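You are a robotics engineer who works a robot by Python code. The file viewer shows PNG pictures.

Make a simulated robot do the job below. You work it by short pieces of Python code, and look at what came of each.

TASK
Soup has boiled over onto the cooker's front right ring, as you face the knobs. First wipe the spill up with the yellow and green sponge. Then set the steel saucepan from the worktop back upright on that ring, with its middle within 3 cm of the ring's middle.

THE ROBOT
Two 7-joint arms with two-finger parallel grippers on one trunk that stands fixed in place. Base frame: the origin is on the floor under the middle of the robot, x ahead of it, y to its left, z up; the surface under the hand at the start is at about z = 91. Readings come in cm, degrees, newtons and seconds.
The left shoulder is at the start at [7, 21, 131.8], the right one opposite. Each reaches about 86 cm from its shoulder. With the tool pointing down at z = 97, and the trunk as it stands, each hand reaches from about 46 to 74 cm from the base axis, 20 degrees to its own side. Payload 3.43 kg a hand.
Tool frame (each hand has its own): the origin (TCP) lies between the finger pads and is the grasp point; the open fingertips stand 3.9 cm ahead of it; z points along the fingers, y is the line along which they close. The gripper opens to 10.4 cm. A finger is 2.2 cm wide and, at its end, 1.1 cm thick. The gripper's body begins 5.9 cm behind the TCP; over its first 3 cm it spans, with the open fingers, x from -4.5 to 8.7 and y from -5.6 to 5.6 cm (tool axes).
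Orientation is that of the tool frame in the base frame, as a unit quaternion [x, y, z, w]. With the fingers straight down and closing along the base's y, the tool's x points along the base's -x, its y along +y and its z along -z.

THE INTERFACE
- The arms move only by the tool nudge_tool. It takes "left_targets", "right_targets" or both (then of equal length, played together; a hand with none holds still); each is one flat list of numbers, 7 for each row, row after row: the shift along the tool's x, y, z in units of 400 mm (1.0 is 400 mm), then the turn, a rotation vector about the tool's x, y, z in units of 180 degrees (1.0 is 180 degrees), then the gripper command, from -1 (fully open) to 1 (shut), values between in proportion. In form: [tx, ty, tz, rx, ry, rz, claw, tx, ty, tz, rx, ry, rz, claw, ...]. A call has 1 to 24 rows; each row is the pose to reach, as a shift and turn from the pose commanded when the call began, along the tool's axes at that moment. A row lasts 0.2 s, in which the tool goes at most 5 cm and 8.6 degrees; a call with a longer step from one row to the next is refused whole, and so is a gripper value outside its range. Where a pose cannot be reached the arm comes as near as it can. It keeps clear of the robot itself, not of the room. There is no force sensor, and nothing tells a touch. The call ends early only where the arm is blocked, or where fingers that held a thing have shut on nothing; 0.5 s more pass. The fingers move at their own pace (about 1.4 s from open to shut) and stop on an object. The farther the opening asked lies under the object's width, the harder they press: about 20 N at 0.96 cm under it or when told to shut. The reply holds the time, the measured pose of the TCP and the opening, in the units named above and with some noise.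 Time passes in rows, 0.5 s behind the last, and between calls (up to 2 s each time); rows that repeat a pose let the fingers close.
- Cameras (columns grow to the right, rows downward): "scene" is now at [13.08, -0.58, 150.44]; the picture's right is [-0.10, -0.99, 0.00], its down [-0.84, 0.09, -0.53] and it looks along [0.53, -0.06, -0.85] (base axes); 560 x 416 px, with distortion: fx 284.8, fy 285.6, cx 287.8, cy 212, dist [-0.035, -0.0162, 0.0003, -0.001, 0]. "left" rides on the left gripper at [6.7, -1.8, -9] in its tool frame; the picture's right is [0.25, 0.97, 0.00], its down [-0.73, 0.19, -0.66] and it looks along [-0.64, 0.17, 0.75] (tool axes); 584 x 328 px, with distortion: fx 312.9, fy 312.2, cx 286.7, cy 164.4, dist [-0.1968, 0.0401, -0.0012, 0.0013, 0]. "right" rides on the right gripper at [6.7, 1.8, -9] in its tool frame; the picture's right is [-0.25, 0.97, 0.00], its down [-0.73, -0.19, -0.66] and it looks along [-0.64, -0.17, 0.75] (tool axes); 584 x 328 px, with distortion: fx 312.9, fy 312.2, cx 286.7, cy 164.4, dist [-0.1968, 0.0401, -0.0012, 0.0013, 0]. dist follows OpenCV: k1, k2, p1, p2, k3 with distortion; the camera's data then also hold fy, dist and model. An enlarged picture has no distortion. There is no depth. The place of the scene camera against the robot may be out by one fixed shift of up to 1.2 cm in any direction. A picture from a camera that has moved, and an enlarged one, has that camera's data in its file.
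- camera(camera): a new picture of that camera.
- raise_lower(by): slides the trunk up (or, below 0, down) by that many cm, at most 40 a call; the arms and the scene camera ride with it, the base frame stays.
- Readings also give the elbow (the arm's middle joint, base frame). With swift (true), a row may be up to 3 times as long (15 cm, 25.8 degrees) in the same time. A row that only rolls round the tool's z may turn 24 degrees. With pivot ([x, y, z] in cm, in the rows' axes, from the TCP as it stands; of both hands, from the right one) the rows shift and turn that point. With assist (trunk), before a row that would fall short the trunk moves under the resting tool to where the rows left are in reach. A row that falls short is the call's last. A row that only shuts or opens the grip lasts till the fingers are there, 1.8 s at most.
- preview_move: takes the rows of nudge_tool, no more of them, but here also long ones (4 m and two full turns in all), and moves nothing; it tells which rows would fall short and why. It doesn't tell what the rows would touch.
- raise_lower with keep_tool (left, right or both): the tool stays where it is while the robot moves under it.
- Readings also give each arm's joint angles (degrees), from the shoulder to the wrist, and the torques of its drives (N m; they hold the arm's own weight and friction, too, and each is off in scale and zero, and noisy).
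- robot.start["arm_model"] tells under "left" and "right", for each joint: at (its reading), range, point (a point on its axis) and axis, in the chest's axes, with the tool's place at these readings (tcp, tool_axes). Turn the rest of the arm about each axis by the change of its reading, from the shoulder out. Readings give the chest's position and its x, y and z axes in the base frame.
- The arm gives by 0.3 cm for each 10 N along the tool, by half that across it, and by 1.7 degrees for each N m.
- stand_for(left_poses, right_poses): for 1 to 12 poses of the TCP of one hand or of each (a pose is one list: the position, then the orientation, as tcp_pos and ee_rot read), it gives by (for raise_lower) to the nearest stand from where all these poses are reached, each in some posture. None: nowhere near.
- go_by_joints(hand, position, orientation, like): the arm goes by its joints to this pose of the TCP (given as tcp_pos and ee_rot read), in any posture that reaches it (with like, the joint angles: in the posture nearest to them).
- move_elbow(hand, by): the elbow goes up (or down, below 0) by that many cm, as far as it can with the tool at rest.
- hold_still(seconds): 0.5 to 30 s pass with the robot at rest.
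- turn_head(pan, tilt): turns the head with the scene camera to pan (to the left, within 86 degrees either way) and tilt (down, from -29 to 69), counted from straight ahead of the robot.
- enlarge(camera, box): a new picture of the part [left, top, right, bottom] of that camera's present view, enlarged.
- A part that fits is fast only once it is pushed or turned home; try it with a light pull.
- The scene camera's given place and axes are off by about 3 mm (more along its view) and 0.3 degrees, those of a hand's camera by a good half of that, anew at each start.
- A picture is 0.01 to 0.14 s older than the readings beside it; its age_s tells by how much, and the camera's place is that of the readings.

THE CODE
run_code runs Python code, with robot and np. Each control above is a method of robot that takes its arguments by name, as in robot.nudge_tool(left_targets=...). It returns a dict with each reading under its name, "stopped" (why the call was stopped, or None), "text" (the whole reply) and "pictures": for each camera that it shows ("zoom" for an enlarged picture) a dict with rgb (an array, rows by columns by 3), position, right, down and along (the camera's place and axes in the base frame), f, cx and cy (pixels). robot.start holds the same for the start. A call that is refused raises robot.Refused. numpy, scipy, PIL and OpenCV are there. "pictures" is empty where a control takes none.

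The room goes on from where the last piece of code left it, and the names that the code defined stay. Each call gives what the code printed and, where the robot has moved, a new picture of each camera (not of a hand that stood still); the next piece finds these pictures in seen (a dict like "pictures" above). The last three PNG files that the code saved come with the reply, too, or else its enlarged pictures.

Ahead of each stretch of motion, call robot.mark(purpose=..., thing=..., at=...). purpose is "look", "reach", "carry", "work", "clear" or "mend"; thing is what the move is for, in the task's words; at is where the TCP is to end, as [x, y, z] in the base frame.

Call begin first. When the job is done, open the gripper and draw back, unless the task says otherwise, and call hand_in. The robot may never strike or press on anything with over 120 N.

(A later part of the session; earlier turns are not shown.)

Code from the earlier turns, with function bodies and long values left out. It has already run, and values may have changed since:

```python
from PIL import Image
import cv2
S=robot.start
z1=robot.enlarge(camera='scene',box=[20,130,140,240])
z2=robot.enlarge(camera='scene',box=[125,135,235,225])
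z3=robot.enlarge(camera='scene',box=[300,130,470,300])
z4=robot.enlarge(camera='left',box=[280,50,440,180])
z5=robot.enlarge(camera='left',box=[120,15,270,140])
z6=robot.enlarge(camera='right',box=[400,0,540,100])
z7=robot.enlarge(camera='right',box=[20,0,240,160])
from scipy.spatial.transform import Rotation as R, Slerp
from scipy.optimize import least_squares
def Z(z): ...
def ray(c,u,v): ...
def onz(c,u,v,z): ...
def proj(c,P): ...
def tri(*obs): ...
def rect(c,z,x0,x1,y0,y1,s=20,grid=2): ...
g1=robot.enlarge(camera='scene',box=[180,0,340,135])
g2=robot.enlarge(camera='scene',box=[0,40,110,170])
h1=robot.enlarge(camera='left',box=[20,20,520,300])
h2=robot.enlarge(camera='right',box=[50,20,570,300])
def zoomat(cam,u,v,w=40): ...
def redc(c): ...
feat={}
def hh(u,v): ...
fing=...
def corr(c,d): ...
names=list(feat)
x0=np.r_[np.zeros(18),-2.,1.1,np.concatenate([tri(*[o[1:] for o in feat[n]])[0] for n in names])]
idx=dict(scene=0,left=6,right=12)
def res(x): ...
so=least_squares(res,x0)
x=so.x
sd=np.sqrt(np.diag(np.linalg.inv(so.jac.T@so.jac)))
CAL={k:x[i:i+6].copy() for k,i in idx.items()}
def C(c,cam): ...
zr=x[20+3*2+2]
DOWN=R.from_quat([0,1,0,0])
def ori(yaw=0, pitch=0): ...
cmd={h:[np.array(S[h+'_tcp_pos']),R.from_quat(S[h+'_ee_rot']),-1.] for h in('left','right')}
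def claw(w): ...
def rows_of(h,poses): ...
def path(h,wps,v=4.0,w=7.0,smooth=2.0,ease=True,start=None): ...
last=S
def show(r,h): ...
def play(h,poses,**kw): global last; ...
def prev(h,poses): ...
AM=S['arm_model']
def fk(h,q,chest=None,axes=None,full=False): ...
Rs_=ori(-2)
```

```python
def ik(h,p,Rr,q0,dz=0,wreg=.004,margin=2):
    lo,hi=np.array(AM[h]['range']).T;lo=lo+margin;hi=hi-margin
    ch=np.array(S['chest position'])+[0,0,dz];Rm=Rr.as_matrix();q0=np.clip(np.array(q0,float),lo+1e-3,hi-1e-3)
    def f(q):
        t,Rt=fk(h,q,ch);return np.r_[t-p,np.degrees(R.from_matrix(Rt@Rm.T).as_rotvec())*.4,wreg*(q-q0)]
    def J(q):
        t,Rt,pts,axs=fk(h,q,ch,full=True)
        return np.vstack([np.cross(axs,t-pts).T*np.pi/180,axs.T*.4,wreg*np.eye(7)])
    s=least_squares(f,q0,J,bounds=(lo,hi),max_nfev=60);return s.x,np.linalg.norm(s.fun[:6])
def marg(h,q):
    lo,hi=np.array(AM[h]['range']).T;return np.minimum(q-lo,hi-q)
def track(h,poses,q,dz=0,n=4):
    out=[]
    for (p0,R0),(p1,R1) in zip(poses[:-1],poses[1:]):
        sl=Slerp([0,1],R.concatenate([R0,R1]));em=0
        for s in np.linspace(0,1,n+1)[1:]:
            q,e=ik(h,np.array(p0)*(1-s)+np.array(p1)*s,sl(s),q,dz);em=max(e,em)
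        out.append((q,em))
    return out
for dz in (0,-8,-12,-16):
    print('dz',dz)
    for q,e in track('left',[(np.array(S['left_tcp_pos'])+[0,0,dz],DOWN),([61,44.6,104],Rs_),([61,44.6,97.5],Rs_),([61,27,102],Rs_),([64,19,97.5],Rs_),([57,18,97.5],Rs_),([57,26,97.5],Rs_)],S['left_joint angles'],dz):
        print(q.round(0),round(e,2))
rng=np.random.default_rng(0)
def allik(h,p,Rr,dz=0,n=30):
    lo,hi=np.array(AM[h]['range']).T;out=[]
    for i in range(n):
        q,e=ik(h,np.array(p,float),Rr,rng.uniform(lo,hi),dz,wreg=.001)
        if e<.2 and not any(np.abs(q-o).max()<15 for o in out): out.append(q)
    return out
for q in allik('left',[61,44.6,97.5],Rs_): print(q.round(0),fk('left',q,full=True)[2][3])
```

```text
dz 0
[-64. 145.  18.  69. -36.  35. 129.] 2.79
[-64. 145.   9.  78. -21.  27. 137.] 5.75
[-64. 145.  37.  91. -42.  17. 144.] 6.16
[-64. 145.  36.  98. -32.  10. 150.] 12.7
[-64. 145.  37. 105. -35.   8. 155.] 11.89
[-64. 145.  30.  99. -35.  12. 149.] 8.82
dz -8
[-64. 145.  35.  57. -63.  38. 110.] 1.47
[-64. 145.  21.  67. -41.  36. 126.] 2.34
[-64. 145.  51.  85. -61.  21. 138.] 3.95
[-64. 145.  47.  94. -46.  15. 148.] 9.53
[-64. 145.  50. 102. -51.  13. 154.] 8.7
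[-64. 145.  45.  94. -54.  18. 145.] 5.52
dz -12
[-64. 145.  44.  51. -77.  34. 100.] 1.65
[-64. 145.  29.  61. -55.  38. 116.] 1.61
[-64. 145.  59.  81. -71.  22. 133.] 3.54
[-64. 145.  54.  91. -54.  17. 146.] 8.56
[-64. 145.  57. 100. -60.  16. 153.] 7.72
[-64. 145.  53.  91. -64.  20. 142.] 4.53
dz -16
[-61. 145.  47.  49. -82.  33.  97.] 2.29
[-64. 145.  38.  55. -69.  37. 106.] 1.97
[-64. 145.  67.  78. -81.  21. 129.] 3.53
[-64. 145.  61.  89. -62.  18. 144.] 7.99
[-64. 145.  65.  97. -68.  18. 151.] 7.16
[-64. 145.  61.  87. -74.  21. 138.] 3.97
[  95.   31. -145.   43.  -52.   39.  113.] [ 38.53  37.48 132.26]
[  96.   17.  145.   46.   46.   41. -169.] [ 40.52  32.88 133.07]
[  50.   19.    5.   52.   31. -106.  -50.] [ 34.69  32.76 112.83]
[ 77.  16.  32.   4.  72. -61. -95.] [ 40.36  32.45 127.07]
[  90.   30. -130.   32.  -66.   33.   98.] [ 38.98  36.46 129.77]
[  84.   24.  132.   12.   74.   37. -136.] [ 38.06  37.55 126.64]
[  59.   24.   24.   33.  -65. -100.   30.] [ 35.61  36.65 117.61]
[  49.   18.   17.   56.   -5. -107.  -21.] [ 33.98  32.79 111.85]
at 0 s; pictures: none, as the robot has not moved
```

```python
q0=np.array(S['left_joint angles'])
for tgt,pt in (([58,44,108],0),([56,44.6,108],15)):
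    for like in ([110,35,-135,60,-55,40,115],[100,45,-110,60,-70,40,100]):
        q1,e=ik('left',np.array(tgt,float),ori(-2,pt),like);print(tgt,pt,q1.round(0),e)
        for s in np.linspace(0,1,7):
            t,Rt,pts,_=fk('left',q0*(1-s)+q1*s,full=True);print('   ',t.round(0),Rt[:,2].round(2),pts[3].round(0))
def orif(yaw,pitch): return ori(yaw,pitch)*R.from_euler('z',180,degrees=True)
for dz in (0,12):
  for pitch in (30,45):
    print('dz',dz,'pitch',pitch)
    for h in('right','left'):
        print(' ',h)
        for q in allik(h,[35,-21.5,103],orif(0,pitch),dz,n=20): print('    ',q.round(0),fk(h,q,np.array(S['chest position'])+[0,0,dz],full=True)[2][3].round(0))
```

```text
[58, 44, 108] 0 [ 113.   37. -144.   63.  -62.   34.  113.] 0.0006817765818829282
    [ 44.  33. 124.] [ 0.  0. -1.] [ 22.  42. 156.]
    [ 40.  49. 124.] [ 0.17 -0.15 -0.97] [ 11.  50. 151.]
    [ 36.  54. 114.] [ 0.26 -0.37 -0.89] [  7.  55. 141.]
    [ 38.  49. 102.] [ 0.21 -0.57 -0.8 ] [ 10.  56. 131.]
    [43. 41. 96.] [ 0.05 -0.63 -0.78] [ 20.  54. 127.]
    [50. 38. 97.] [-0.08 -0.44 -0.89] [ 30.  48. 131.]
    [ 58.  44. 108.] [-0. -0. -1.] [ 35.  41. 141.]
[58, 44, 108] 0 [ 106.   40. -123.   56.  -78.   23.  102.] 0.0007844775714551076
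    [ 44.  33. 124.] [ 0.  0. -1.] [ 22.  42. 156.]
    [ 41.  49. 125.] [ 0.19 -0.1  -0.98] [ 12.  50. 152.]
    [ 37.  56. 116.] [ 0.27 -0.27 -0.92] [  7.  55. 142.]
    [ 38.  54. 105.] [ 0.24 -0.45 -0.86] [ 10.  56. 132.]
    [43. 46. 98.] [ 0.1  -0.53 -0.84] [ 18.  54. 127.]
    [50. 42. 98.] [-0.03 -0.39 -0.92] [ 29.  49. 129.]
    [ 58.  44. 108.] [ 0. -0. -1.] [ 35.  42. 138.]
[56, 44.6, 108] 15 [ 120.   54. -138.   87.  -54.   11.  120.] 0.004331560829351433
    [ 44.  33. 124.] [ 0.  0. -1.] [ 22.  42. 156.]
    [ 41.  48. 125.] [ 0.2  -0.07 -0.98] [ 11.  49. 153.]
    [ 37.  54. 118.] [ 0.32 -0.21 -0.92] [  5.  54. 144.]
    [ 38.  52. 108.] [ 0.34 -0.37 -0.87] [  6.  56. 135.]
    [ 44.  45. 102.] [ 0.27 -0.45 -0.85] [ 14.  56. 130.]
    [ 50.  41. 101.] [ 0.21 -0.34 -0.92] [ 22.  53. 132.]
    [ 56.  45. 108.] [ 0.26 -0.01 -0.97] [ 27.  49. 141.]
[56, 44.6, 108] 15 [ 107.   59. -112.   84.  -69.    4.  113.] 0.004503988090686377
    [ 44.  33. 124.] [ 0.  0. -1.] [ 22.  42. 156.]
    [ 41.  47. 126.] [ 0.21 -0.03 -0.98] [ 12.  49. 153.]
    [ 37.  55. 120.] [ 0.32 -0.11 -0.94] [  6.  54. 146.]
    [ 38.  55. 111.] [ 0.35 -0.23 -0.91] [  6.  56. 137.]
    [ 43.  50. 104.] [ 0.3  -0.31 -0.9 ] [ 12.  56. 131.]
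    [ 50.  45. 103.] [ 0.24 -0.26 -0.94] [ 20.  54. 131.]
    [ 56.  45. 108.] [ 0.26 -0.01 -0.97] [ 27.  50. 137.]
dz 0 pitch 30
  right
  left
dz 0 pitch 45
  right
  left
dz 12 pitch 30
  right
     [  78.   30. -131.  139.  -82.  -70.   29.] [ 38. -37. 135.]
     [ -12.   33.  -34.  138.   36.  -86. -170.] [  3. -39. 113.]
     [  -2.   43.  -53.  138.   49.  -85. -164.] [  8. -44. 116.]
     [  86.   24. -145.  138.  -61.  -71.   21.] [ 40. -34. 139.]
     [ 82. -17. 142. 139.  82. -70. -45.] [ 41. -12. 137.]
     [-20. -10.   9. 138.  -4. -87. 170.] [ -2. -15. 110.]
  left
     [  26.  -21.  -67.   82.  -53. -105.  -61.] [ 22.   6. 115.]
     [  27.  -19.  -72.   85.  -36. -104.  -72.] [ 23.   7. 115.]
     [  32.  -16.  -86.   87.    5. -103.  -98.] [ 25.   8. 116.]
     [  36.  -17.  -96.   85.   32. -104. -116.] [ 26.   7. 117.]
     [  29.  -17.  -78.   86.  -20. -103.  -82.] [ 24.   8. 115.]
dz 12 pitch 45
  right
     [ -26.  -18.   25.  137.  -39.  -60. -170.] [ -5. -11. 112.]
     [ -2.  40. -68. 138.  82. -59. 170.] [  7. -42. 115.]
     [ 48.  47. -98. 137. -77. -93.  -8.] [ 26. -45. 126.]
     [  75.   34. -141.  137.  -46.  -95.   -4.] [ 36. -39. 133.]
  left
     [  38.  -17.  -95.   85.  -21. -104.  -64.] [ 27.   7. 118.]
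     [  45.  -19. -113.   84.   30. -104.  -97.] [ 29.   7. 120.]
     [  33.  -21.  -83.   80.  -59. -107.  -39.] [ 25.   5. 117.]
at 0 s; pictures: none, as the robot has not moved
```

```python
for tgt in ([58,44.4,118],[58,44.4,114],[60,44.5,116]):
    q1,e=ik('left',np.array(tgt,float),ori(-2,0),[115,42,-128,60,-70,35,105]);print(tgt,q1.round(0),e)
    T=np.array([fk('left',q0*(1-s)+q1*s)[0] for s in np.linspace(0,1,13)]);print(T.round(0).tolist())
for q,e in track('left',[(tgt,Rs_),([61,44.6,104],Rs_),([61,44.6,97.5],Rs_),([61,27,102],Rs_),([64,19,97.5],Rs_),([57,18,97.5],Rs_),([57,26,97.5],Rs_)],q1,0):
    print(q.round(0),round(e,2))
```

```text
[58, 44.4, 118] [ 120.   34. -140.   52.  -80.   39.   99.] 0.003575834894929011
[[44.0, 33.0, 124.0], [43.0, 42.0, 126.0], [40.0, 49.0, 124.0], [37.0, 54.0, 120.0], [36.0, 55.0, 115.0], [36.0, 53.0, 109.0], [38.0, 50.0, 104.0], [41.0, 46.0, 101.0], [44.0, 42.0, 99.0], [47.0, 40.0, 100.0], [51.0, 40.0, 103.0], [55.0, 41.0, 109.0], [58.0, 44.0, 118.0]]
[58, 44.4, 114] [ 116.   37. -136.   56.  -77.   34.  103.] 0.0014508881048805136
[[44.0, 33.0, 124.0], [43.0, 42.0, 126.0], [40.0, 49.0, 124.0], [37.0, 54.0, 121.0], [36.0, 55.0, 115.0], [36.0, 54.0, 109.0], [38.0, 51.0, 104.0], [40.0, 47.0, 101.0], [44.0, 43.0, 99.0], [47.0, 41.0, 99.0], [51.0, 40.0, 101.0], [54.0, 41.0, 106.0], [58.0, 44.0, 114.0]]
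[60, 44.5, 116] [ 115.   30. -145.   44.  -76.   45.   97.] 0.008608651741121218
[[44.0, 33.0, 124.0], [43.0, 42.0, 125.0], [40.0, 50.0, 124.0], [37.0, 54.0, 119.0], [35.0, 55.0, 113.0], [36.0, 53.0, 107.0], [37.0, 50.0, 101.0], [40.0, 45.0, 98.0], [43.0, 42.0, 96.0], [47.0, 40.0, 97.0], [51.0, 40.0, 100.0], [56.0, 42.0, 106.0], [60.0, 44.0, 116.0]]
[ 101.   32. -139.   43.  -65.   37.  104.] 0.0
[  93.   30. -138.   39.  -59.   36.  106.] 0.0
[ 101.   25. -124.   65.  -67.   21.  129.] 0.0
[  93.   11. -126.   48.  -64.   25.  131.] 0.0
[  96.   22. -119.   78.  -65.   11.  145.] 0.0
[  97.   30. -122.   78.  -63.   12.  137.] 0.0
at 0 s; pictures: none, as the robot has not moved
```

```python
robot.mark(purpose='reach',thing='yellow and green sponge',at=[61,44.6,97.5])
tgt=np.array([58,44.5,110.])
q1,e=ik('left',tgt,Rs_,[110,45,-122,60,-75,28,103]);print(q1,e)
try:
    r=robot.go_by_joints(hand='left',position=tgt.tolist(),orientation=Rs_.as_quat().tolist(),like=q1.tolist())
    cmd['left']=[tgt,Rs_,-1.];print(r['text']);last=r
except robot.Refused as ex: print('refused',ex)
```

```text
[ 109.18   39.52 -127.38   55.05  -77.88   26.18  101.49] 0.0012649709801397558
clock: 6.1
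left_tcp_pos: [58.05, 44.52, 110.02]
left_ee_rot: [0.018, 1.0, 0.0, -0.002]
left_opening: 10.41
left_joint angles: [109.8, 40.9, -125.7, 57.8, -78.9, 24.3, 102.4]
left_joint torques: [21.35, -3.85, 5.71, -2.93, 0.02, -0.16, -0.04]
left_elbow: [34.22, 42.48, 139.88]
right_tcp_pos: [48.5, -1.06, 123.73]
right_ee_rot: [0.0, 1.0, -0.001, -0.001]
right_opening: 10.4
right_joint angles: [122.8, 7.0, -100.1, 91.1, -83.7, 32.3, 173.0]
right_joint torques: [20.11, 2.51, 5.92, -4.94, 0.19, -0.16, 0.37]
right_elbow: [37.1, -22.45, 150.48]
trunk travel left (down, up): [-81.3, 12.7]
chest position: [0.62, 0.23, 131.9]
chest axes: [[1.0, 0.0, -0.0044], [0.0, 1.0, -0.0017], [0.0044, 0.0017, 1.0]]
head pan, tilt: [-5.9, 57.8]
at 6 s; pictures: scene, left
```

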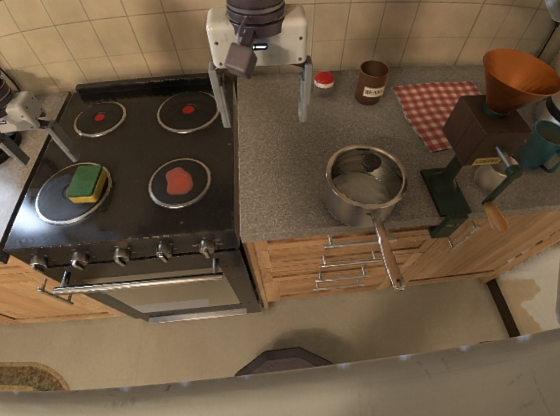

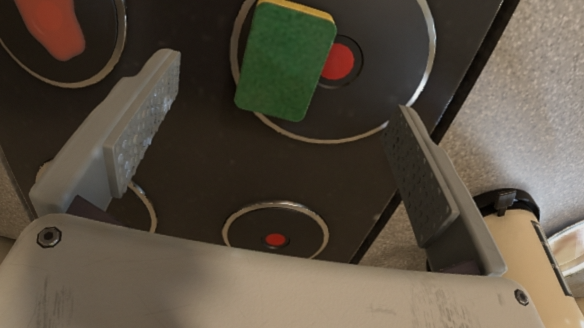

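```python
z10=robot.enlarge(camera='left',box=[200,0,450,150])
L1=seen['left']
Image.fromarray(np.vstack([np.hstack([rect(C(Z(z),k),h,53,72,38,56,s=24) for z,k in ((z1,'scene'),(z4,'left'),(z10,'left'))]) for h in (91.9,95.1)])).save('b.png')
c=zoomat('left',275,240,30);ce,a=redc(c)
print(tri((C(c,'left'),*ce),*[(C(o[1],o[0]),o[2],o[3]) for o in feat['bl']]))
```

```text
(array([88.7 , 49.33, 91.93]), [0.1, 0.05, 0.06, 0.03])
at 6 s; pictures: b.png
```

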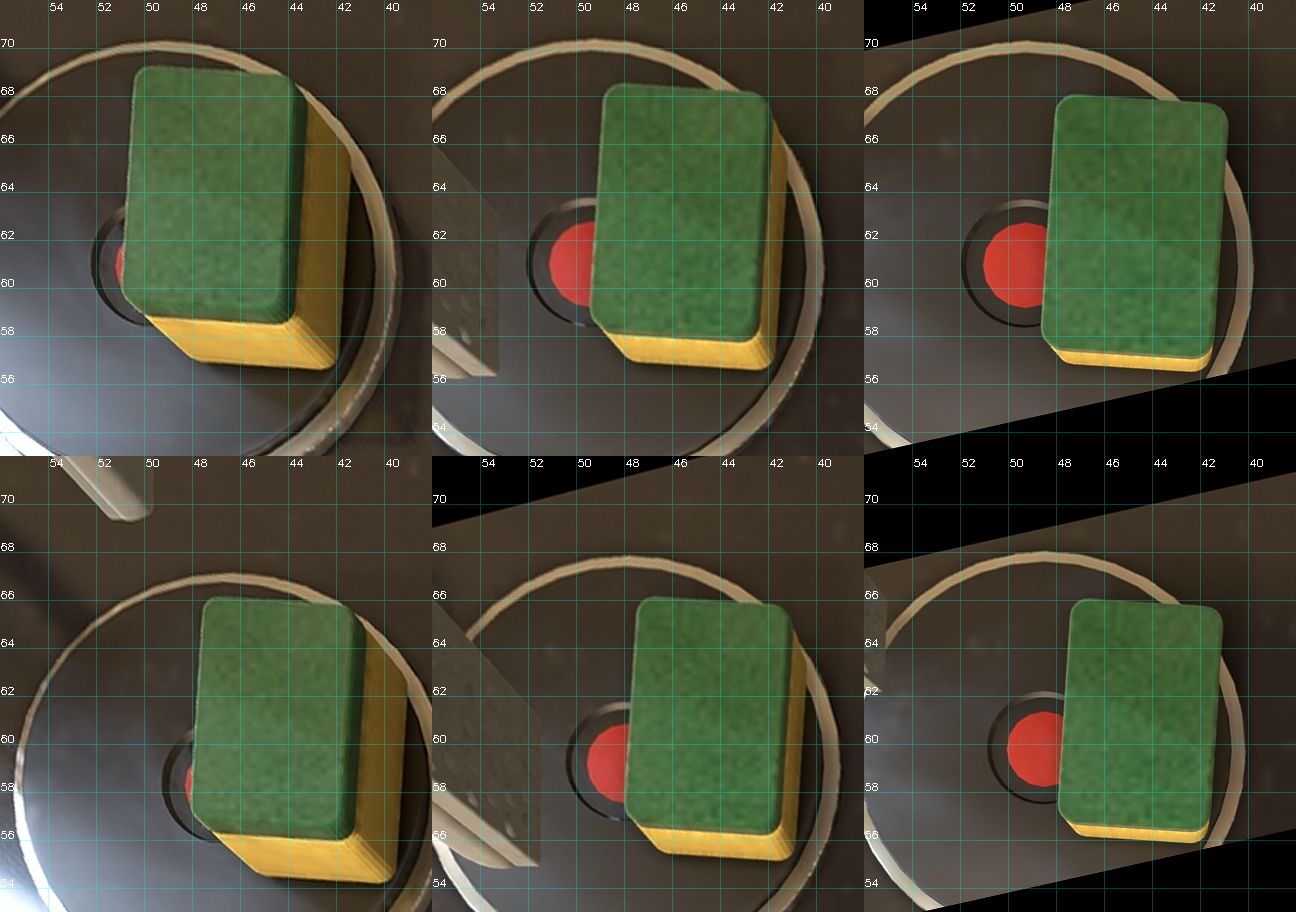

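```python
Rs_=ori(-3);SP=np.array([61.25,44.6])
r=play('left',path('left',[([*SP,103],Rs_,claw(8.2)),([*SP,100.8],Rs_,claw(8.2),2)],v=3))
h3=robot.enlarge(camera='left',box=[20,20,520,300])
g3=robot.enlarge(camera='scene',box=[10,100,140,230])
for n,g,k in (('a',h3,'left'),('b',g3,'scene')):
    c=C(Z(g),k);im=cv2.resize(c['rgb'],None,fx=2,fy=2,interpolation=cv2.INTER_CUBIC)
    p=np.array(r['left_tcp_pos']);Rm=R.from_quat(r['left_ee_rot'])
    pts=[[sx*1.07,sy*r['left_opening']/2,zz] for sx in(-1,1) for sy in(-1,1) for zz in (3.9,4.9,5.9)]
    for uv in proj(c,p+Rm.apply(pts)):
        cv2.circle(im,tuple(int(round(t)) for t in uv*2+.5),2,(255,0,255),-1)
    Image.fromarray(im).save(n+'.png')
```

```text
stopped None t 8.4 pos [61.28, 44.6, 100.84] cmd [ 61.25  44.6  100.8 ] roterr [-0.11  0.12  0.02] open 8.15
 q [95.3, 32.3, -128.4, 38.3, -69.7, 30.2, 97.0] tau [23.72, -1.42, 3.34, -3.7, 0.05, -0.04, -0.03] chest [0.65, 0.21, 131.9]
at 8 s; pictures: scene, left, a.png, b.png
```

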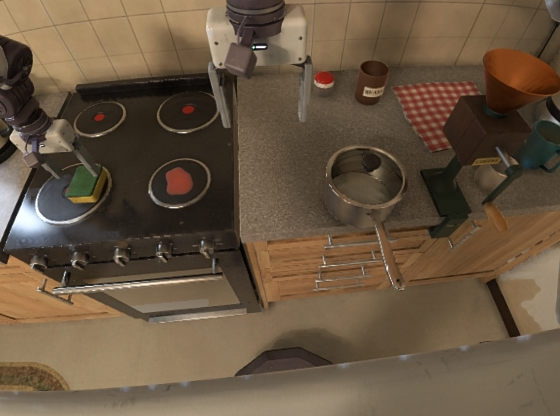

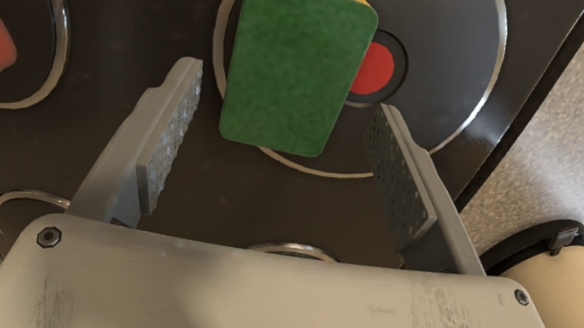

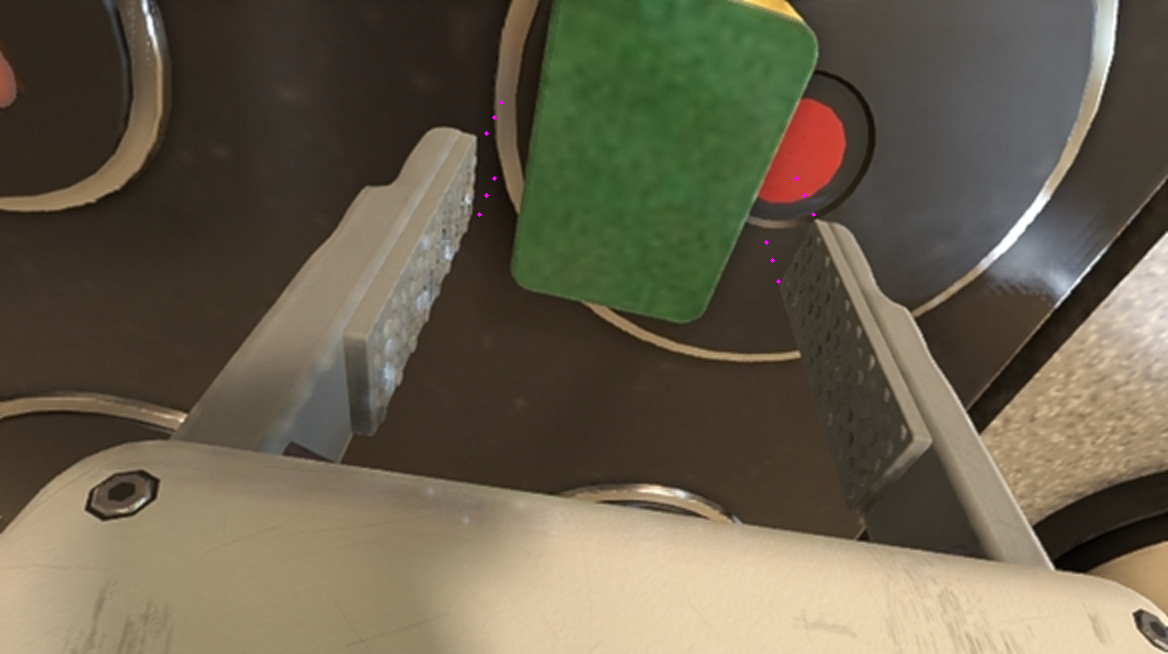

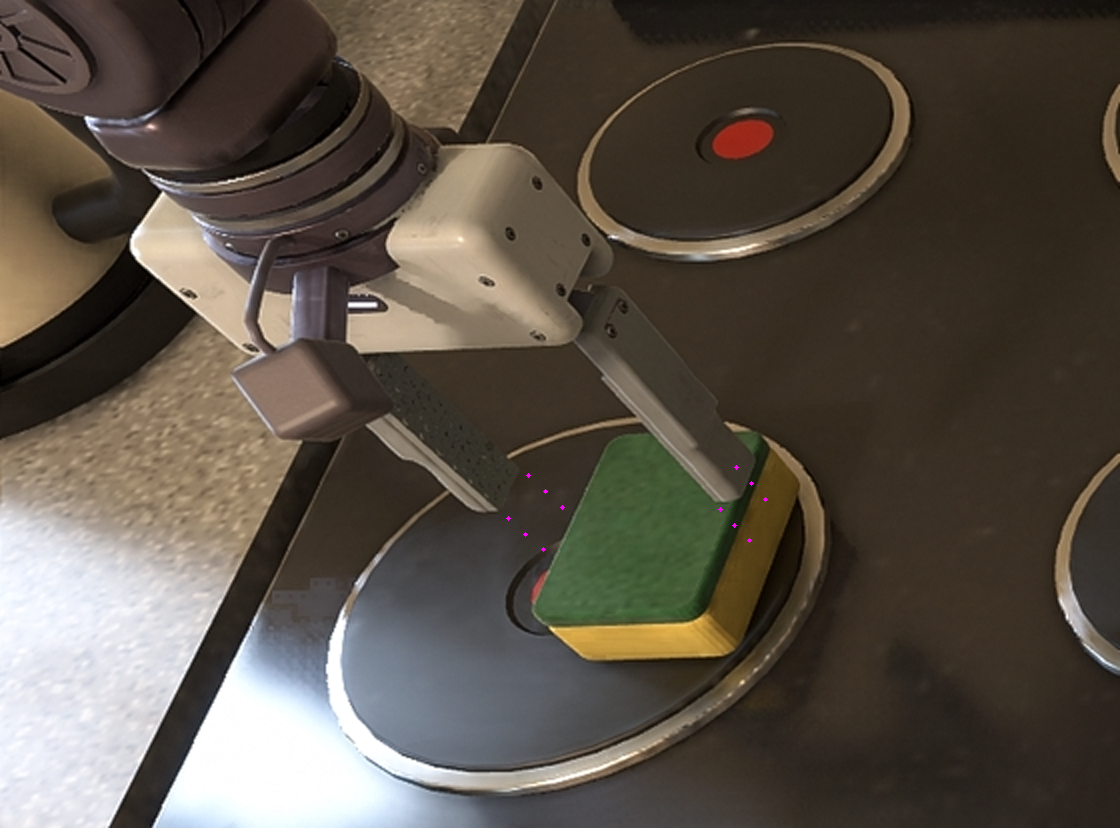

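```python
ZG=96.7
ps=path('left',[([*SP,ZG],Rs_,claw(8.2))],v=2)
ps+=[(np.array([*SP,ZG]),Rs_,claw(5.0))]
r=play('left',ps)
g4=robot.enlarge(camera='scene',box=[30,130,130,220])
```

```text
stopped None t 10.7 pos [61.28, 44.46, 96.68] cmd [61.25 44.6  96.7 ] roterr [-0.11  0.23 -0.09] open 5.17
 q [89.6, 30.4, -128.7, 33.4, -65.7, 31.5, 97.0] tau [23.46, -0.04, 2.75, -4.02, 0.07, -0.03, -0.04] chest [0.66, 0.2, 131.9]
at 11 s; pictures: scene, left, 031_zoom.png
```

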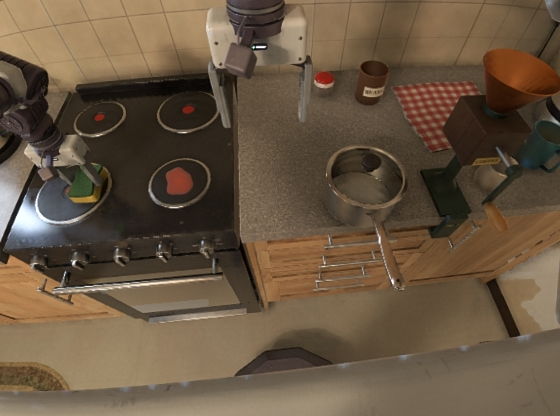

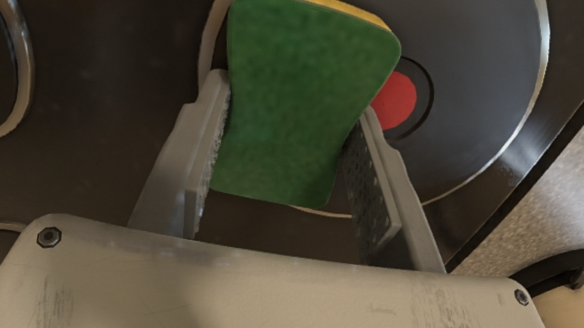

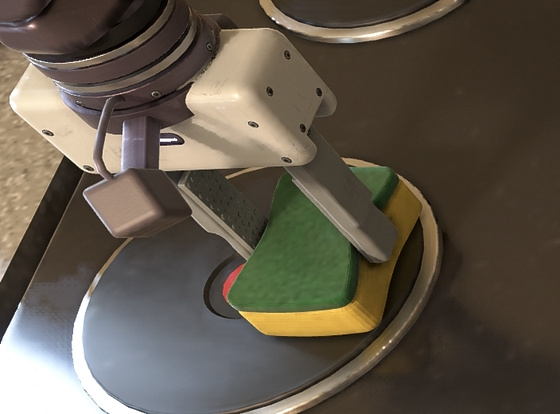

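```python
GS=claw(4.0)
robot.mark(purpose='carry',thing='yellow and green sponge',at=[61.1,27.5,99])
st=(np.array([*SP,ZG]),Rs_,GS)
ps=[st]+path('left',[([*SP,ZG+3],Rs_,GS,2),([61.2,36,ZG+4.5],Rs_,GS),([61.1,27.5,ZG+2.3],Rs_,GS)],v=3.5,start=st)
r=play('left',ps)
g4=robot.enlarge(camera='scene',box=[110,125,220,220])
```

```text
stopped None t 14.1 pos [61.08, 27.54, 99.17] cmd [61.1 27.5 99. ] roterr [-0.22  0.24 -0.09] open 4.28
 q [94.4, 27.5, -114.9, 62.8, -71.0, 13.8, 123.7] tau [23.45, -1.63, 5.45, -2.34, 0.15, -0.03, -0.04] chest [0.49, 0.13, 131.75]
at 14 s; pictures: scene, left, 034_zoom.png
```

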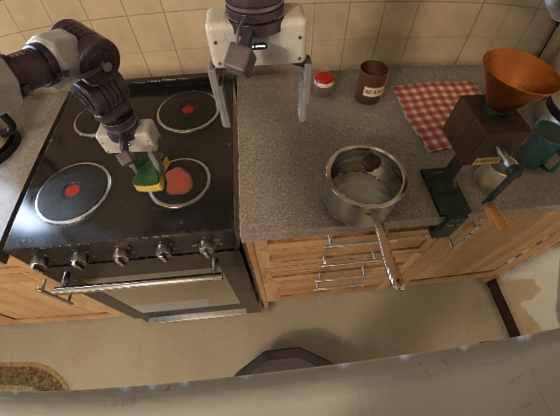

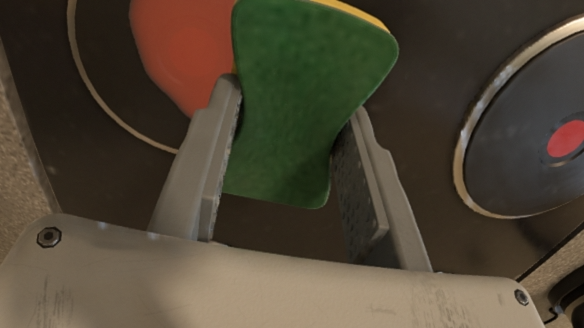

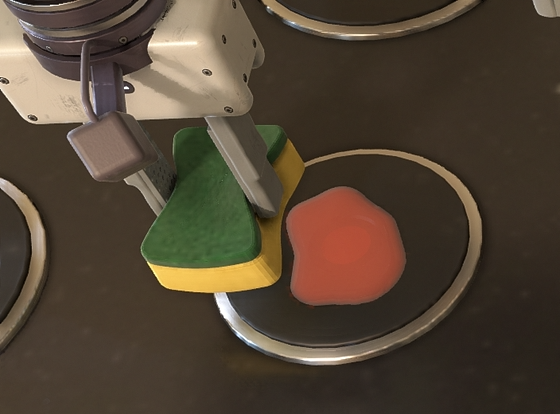

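```python
ZW=ZG-0.45
robot.mark(purpose='work',thing='spill on the front right ring',at=[61.0,17.8,ZW])
ps=path('left',[([61.2,26.5,ZW],Rs_,GS,1.0),([61.1,22,ZW],Rs_,GS),([60.8,17.8,ZW],Rs_,GS)],v=0.8,smooth=1.5)
print(len(ps))
r=play('left',ps)
g4=robot.enlarge(camera='scene',box=[135,135,235,220])
```

```text
16
stopped None t 17.6 pos [60.72, 17.72, 96.25] cmd [60.8  17.8  96.25] roterr [0.01 0.23 0.02] open 4.34
 q [90.6, 17.7, -112.5, 62.7, -70.1, 10.5, 133.7] tau [22.7, -1.17, 5.56, -1.07, 0.36, 0.37, 0.0] chest [0.6, 0.01, 131.71]
at 18 s; pictures: scene, left, 037_zoom.png
```

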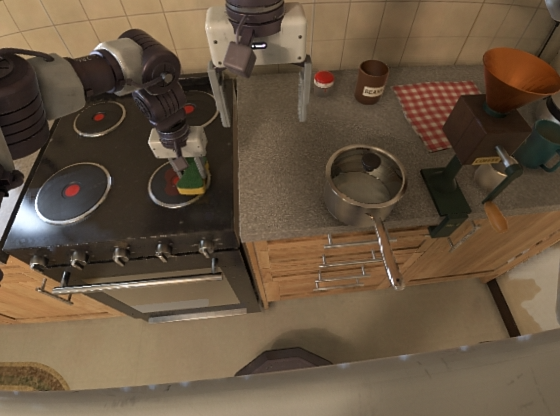

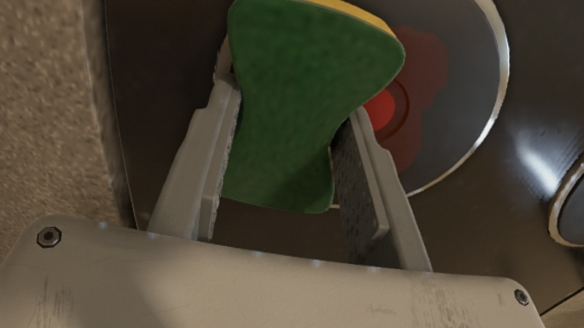

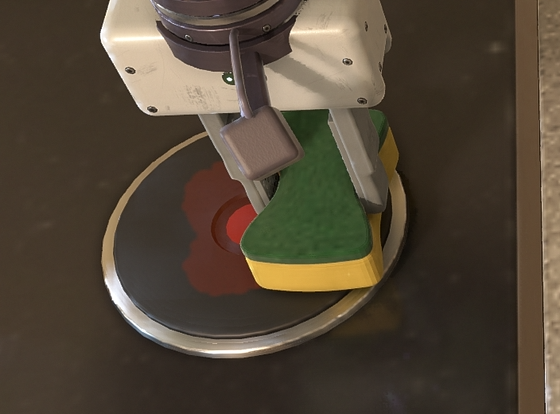

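```python
robot.mark(purpose='work',thing='spill on the front right ring',at=[61.1,27,ZW])
ps=path('left',[([60.3,20,ZW],Rs_,GS),([60.4,26,ZW],Rs_,GS),([62,26.5,ZW],Rs_,GS),([61.8,18.3,ZW],Rs_,GS),([60.6,18,ZW],Rs_,GS),([61.1,27,ZW],Rs_,GS)],v=1.35,smooth=1.5)
print(len(ps))
r=play('left',ps)
g4=robot.enlarge(camera='scene',box=[135,135,235,220])
h4=robot.enlarge(camera='left',box=[50,0,330,170])
```

```text
23
stopped None t 22.6 pos [61.13, 26.89, 96.31] cmd [61.1  27.   96.25] roterr [-0.35 -0.22 -0.09] open 4.34
 q [90.6, 26.8, -113.2, 60.9, -69.5, 11.3, 123.1] tau [23.08, 0.05, 4.71, -2.32, -0.19, -0.48, -0.08] chest [0.52, 0.12, 131.74]
at 23 s; pictures: scene, left, 040_zoom.png, 041_zoom.png
```

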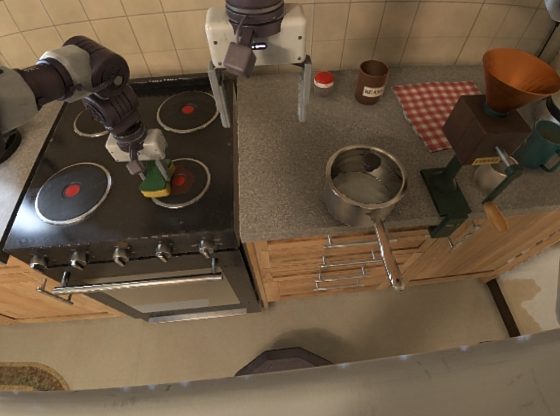

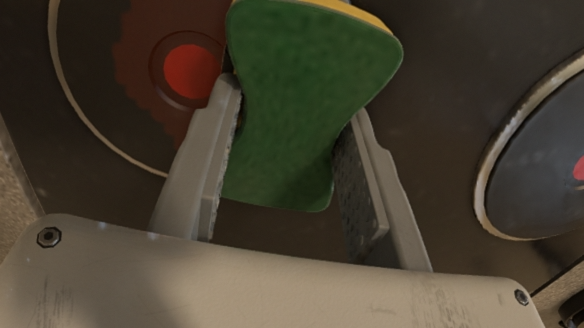

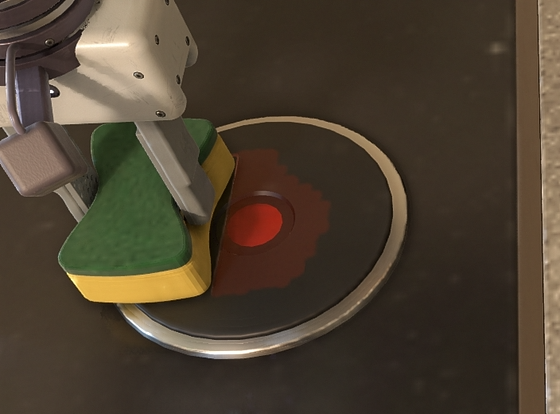

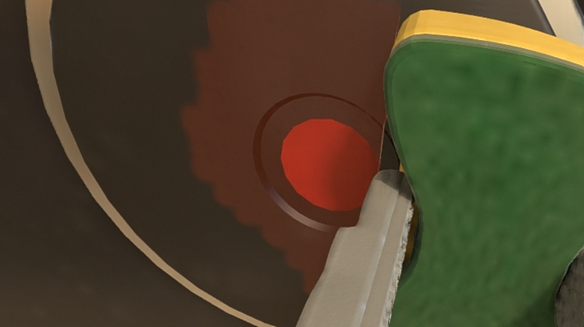

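```python
import os,glob
print(sorted(glob.glob('*.png'))[-20:])
a=np.array(Image.open('037_zoom.png').convert('RGB')).astype(float);b=np.array(Image.open('040_zoom.png').convert('RGB')).astype(float)
def m(im,u,v,r=4): return im[v-r:v+r,u-r:u+r].reshape(-1,3).mean(0)
print(m(a,228,280),m(a,228,310),m(a,205,190),m(a,165,190))
print(m(b,235,280),m(b,235,312),m(b,280,270),m(b,310,215),m(b,355,215),m(b,260,170))
Image.fromarray(rect(C(Z(g4),'scene'),91.9,50,72,11,33,s=30)).save('a.png')
```

```text
['a.png', 'b.png', 'c.png']
Traceback (most recent call last):
  File "code20", line 4, in <module>
    a=np.array(Image.open('037_zoom.png').convert('RGB')).astype(float);b=np.array(Image.open('040_zoom.png').convert('RGB')).astype(float)
               ~~~~~~~~~~^^^^^^^^^^^^^^^^
FileNotFoundError: [Errno 2] No such file or directory: '037_zoom.png'
at 23 s; pictures: none, as the robot has not moved
```

```python
films=[]
def film(save='a.png'):
    c=C(Z(robot.enlarge(camera='scene',box=[135,140,225,220])),'scene')
    im=rect(c,91.9,50,72,11,33,s=25,grid=0);films.append(im)
    out=[]
    for x_,y_ in ((58,22),(58,20.5),(61,19.3),(64,22),(58,24),(63.5,24.5),(61,16.5)):
        v=m(im.astype(float),int((33-y_)*25),int((72-x_)*25),6);out.append(v.round(0).tolist())
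    print(out)
    Image.fromarray(np.hstack([np.clip(f*1.6,0,255).astype(np.uint8) for f in films[-2:]]+[rect(c,91.9,50,72,11,33,s=25)])).save(save)
def m(im,u,v,r=4): return im[v-r:v+r,u-r:u+r].reshape(-1,3).mean(0)
film()
```

```text
[[68.0, 37.0, 26.0], [72.0, 40.0, 29.0], [74.0, 43.0, 31.0], [71.0, 39.0, 24.0], [75.0, 55.0, 22.0], [76.0, 64.0, 46.0], [50.0, 42.0, 33.0]]
at 23 s; pictures: a.png
```

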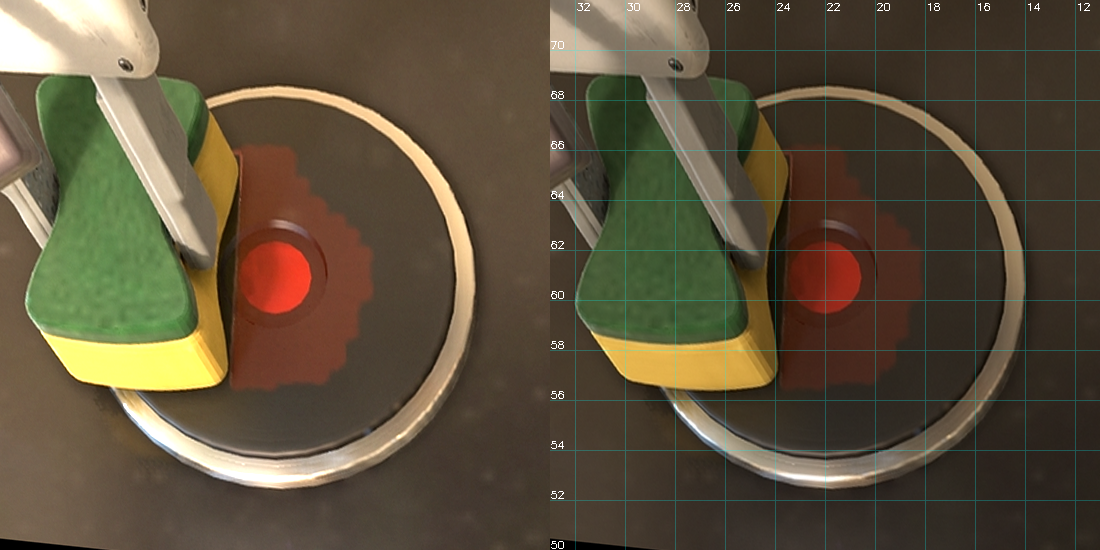

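```python
ZW=ZG-0.75
robot.mark(purpose='work',thing='spill on the front right ring',at=[61.1,27,ZW])
ps=path('left',[([61.5,25,ZW],Rs_,GS),([61.6,18.8,ZW],Rs_,GS),([60.6,18.8,ZW],Rs_,GS),([60.6,25.5,ZW],Rs_,GS),([61.8,25.5,ZW],Rs_,GS),([61.7,18.8,ZW],Rs_,GS),([60.7,18.8,ZW],Rs_,GS),([61.1,27,ZW],Rs_,GS)],v=1.5,smooth=1.5)
print(len(ps))
r=play('left',ps)
film()
```

```text
24
stopped None t 27.7 pos [61.07, 26.92, 96.2] cmd [61.1  27.   95.95] roterr [-0.35 -0.22 -0.09] open 4.34
 q [90.3, 26.7, -113.4, 60.7, -69.0, 11.3, 123.1] tau [22.25, 0.5, 4.57, -2.05, -0.29, -0.6, -0.03] chest [0.54, 0.01, 131.91]
[[56.0, 36.0, 27.0], [61.0, 39.0, 29.0], [63.0, 42.0, 31.0], [60.0, 38.0, 24.0], [87.0, 65.0, 24.0], [71.0, 62.0, 48.0], [50.0, 42.0, 33.0]]
at 28 s; pictures: scene, a.png
```

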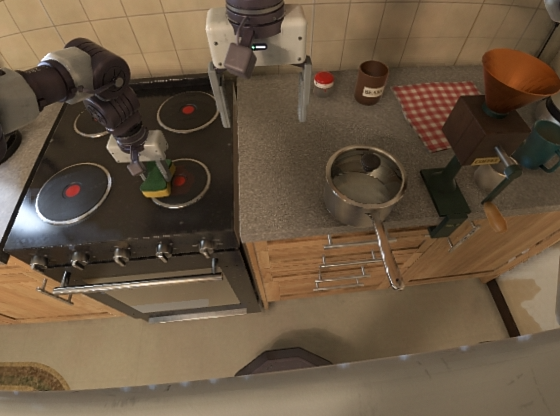

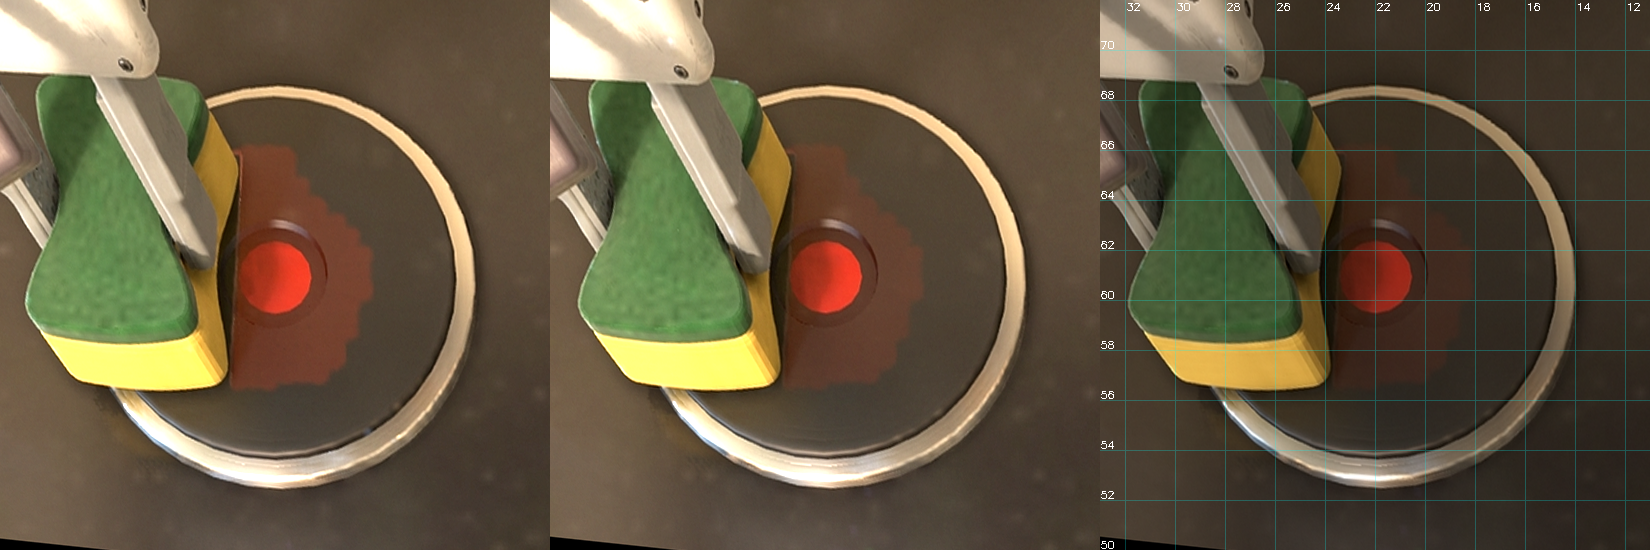

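```python
robot.mark(purpose='work',thing='spill on the front right ring',at=[61.1,26,ZW])
ps=path('left',[([61.9,25,ZW],Rs_,GS),([61.8,18.8,ZW],Rs_,GS),([60.5,18.8,ZW],Rs_,GS),([60.4,25.5,ZW],Rs_,GS),([61.9,25.5,ZW],Rs_,GS),([61.7,18.8,ZW],Rs_,GS),([60.7,18.8,ZW],Rs_,GS),([61.1,26,ZW],Rs_,GS),([61.1,27.5,ZG+2],Rs_,GS),([61.2,33,ZG+3.5],Rs_,GS,3)],v=1.75,smooth=1.5)
print(len(ps))
r=play('left',ps)
film()
h4=robot.enlarge(camera='left',box=[0,0,280,170]);Image.fromarray(Z(h4)['rgb']).save('b.png')
```

```text
24
stopped None t 33.2 pos [61.2, 33.04, 100.17] cmd [ 61.2  33.  100.2] roterr [ 0.11 -0.12 -0.09] open 4.29
 q [95.1, 31.8, -114.8, 59.0, -72.6, 14.7, 115.5] tau [23.03, -1.08, 5.59, -2.05, 0.21, -0.18, -0.12] chest [0.68, 0.17, 131.76]
[[63.0, 47.0, 37.0], [64.0, 48.0, 38.0], [68.0, 51.0, 40.0], [66.0, 50.0, 39.0], [61.0, 46.0, 36.0], [68.0, 52.0, 41.0], [57.0, 48.0, 38.0]]
at 33 s; pictures: scene, left, a.png, b.png
```

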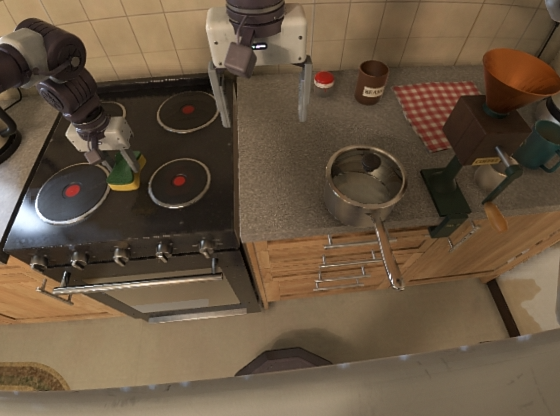

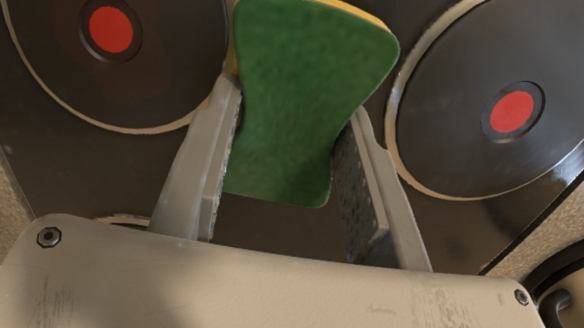

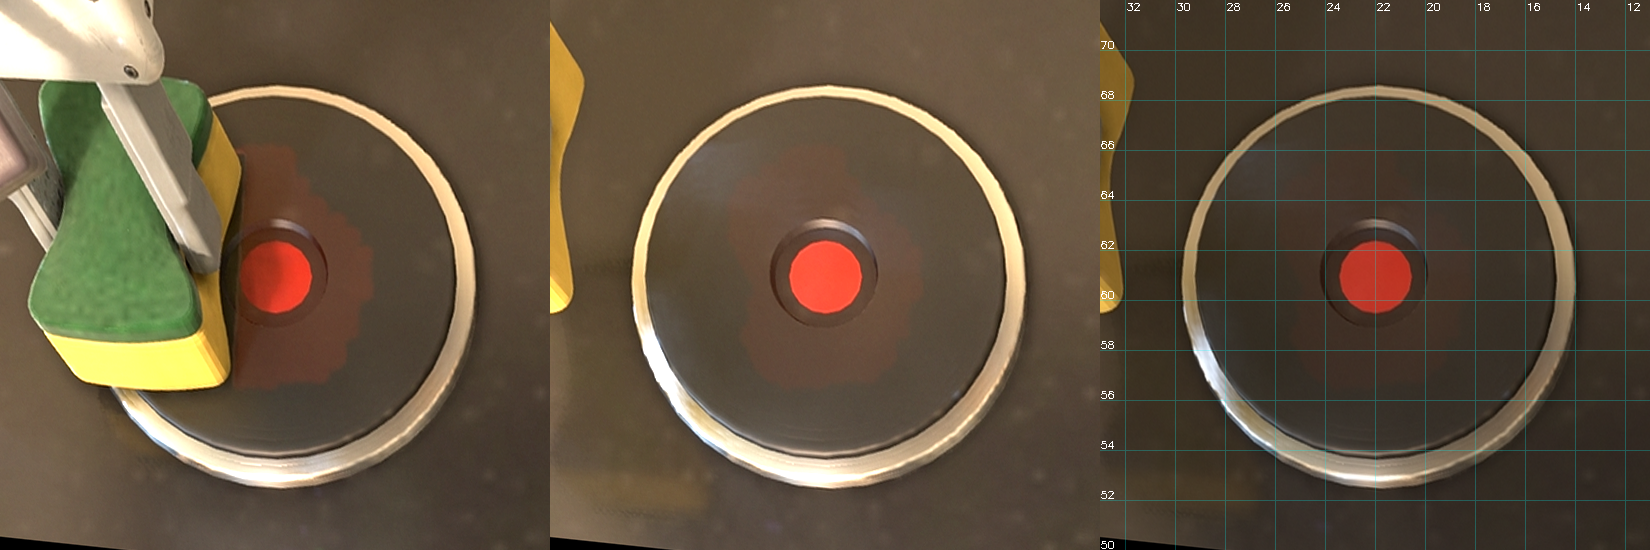

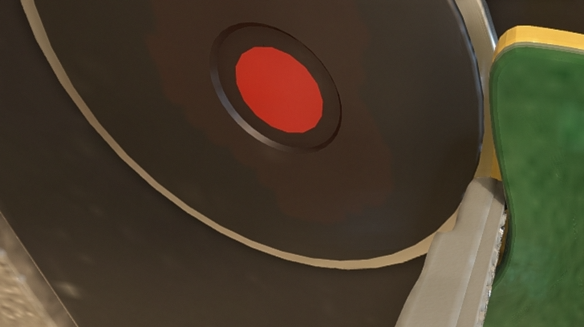

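```python
r=robot.hold_still(seconds=3);print(r['clock'])
film()
for f in films:
    f=f.astype(float);d=f[...,0]-f[...,1]
    print(round(d[335:375,260:330].mean()-d[335:375,375:405].mean(),2))
```

```text
36.2
[[59.0, 47.0, 37.0], [63.0, 48.0, 38.0], [66.0, 51.0, 40.0], [63.0, 51.0, 39.0], [58.0, 46.0, 37.0], [65.0, 53.0, 42.0], [57.0, 48.0, 38.0]]
24.4
13.77
7.87
5.08
at 36 s; pictures: scene, a.png
```

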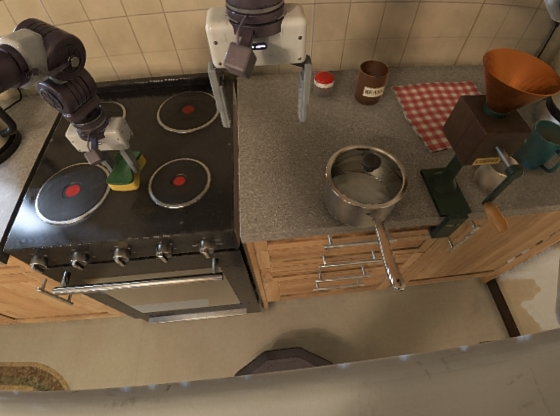

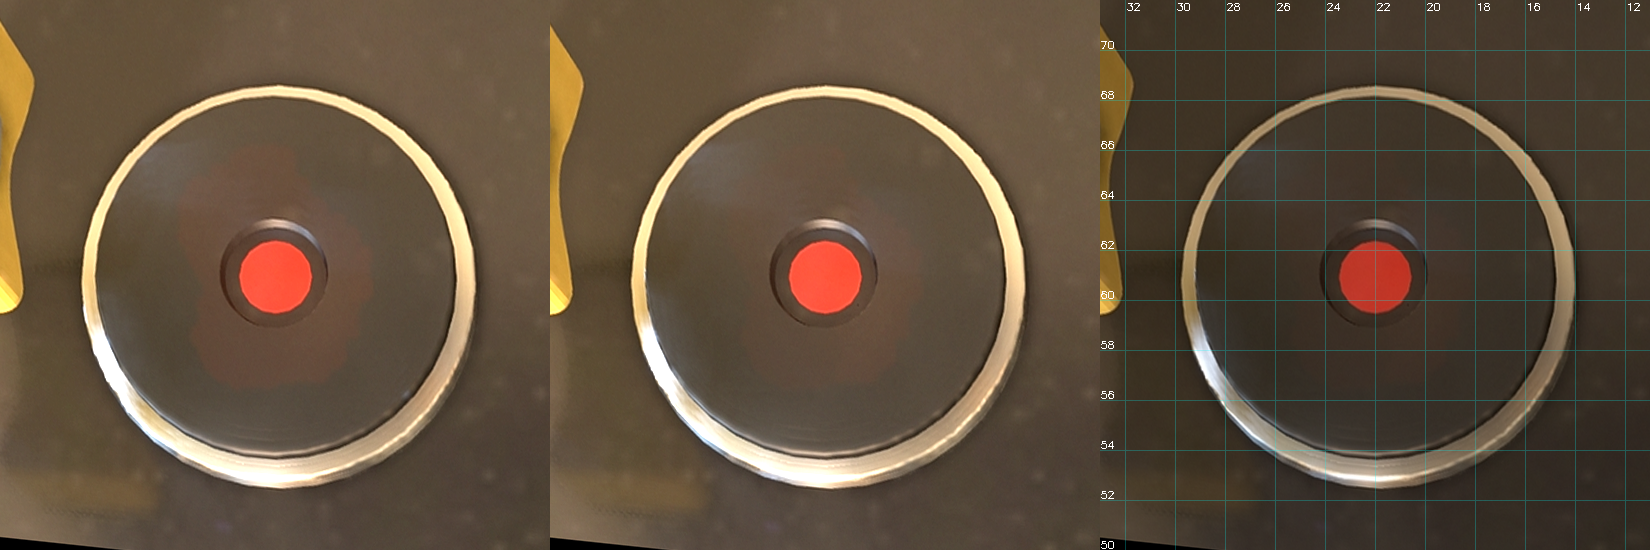

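```python
robot.mark(purpose='carry',thing='yellow and green sponge',at=[*SP,ZG])
ps=path('left',[([*SP,ZG+2.8],Rs_,GS),([*SP,ZG],Rs_,GS,1.2)],v=3.2)
r=play('left',ps)
robot.mark(purpose='clear',thing='yellow and green sponge',at=[52,46,108])
st=(np.array([*SP,ZG]),Rs_,claw(8.6))
ps=[st]+path('left',[([*SP,ZG+5],Rs_,claw(9),2.5),([52,46,108],Rs_,-1)],v=4,start=st)
r=play('left',ps)
film()
g4=robot.enlarge(camera='scene',box=[20,130,240,250]);Image.fromarray(Z(g4)['rgb']).save('b.png')
# keep sharp views of the pan from this trunk height for stereo
pA=C(Z(robot.enlarge(camera='scene',box=[345,200,425,296])),'scene')
pA2=C(Z(robot.enlarge(camera='scene',box=[315,138,420,232])),'scene')
```

```text
stopped None t 38.6 pos [61.27, 44.66, 96.68] cmd [61.25 44.6  96.7 ] roterr [ 0.23 -0.12  0.02] open 4.29
 q [89.6, 31.1, -127.2, 34.6, -65.8, 29.4, 97.1] tau [23.4, -0.44, 3.05, -3.48, -0.07, -0.04, -0.03] chest [0.68, 0.12, 131.99]
stopped None t 42.1 pos [51.98, 45.94, 108.03] cmd [ 52.  46. 108.] roterr [-0.34  0.24  0.02] open 10.31
 q [112.7, 53.9, -123.4, 78.0, -78.3, 16.0, 108.8] tau [18.31, -5.83, 6.42, -2.29, -0.01, -0.02, -0.11] chest [0.58, 0.3, 131.85]
[[61.0, 51.0, 42.0], [61.0, 51.0, 42.0], [63.0, 52.0, 41.0], [62.0, 51.0, 41.0], [63.0, 55.0, 47.0], [68.0, 59.0, 53.0], [56.0, 47.0, 37.0]]
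at 42 s; pictures: scene, left, a.png, b.png
```

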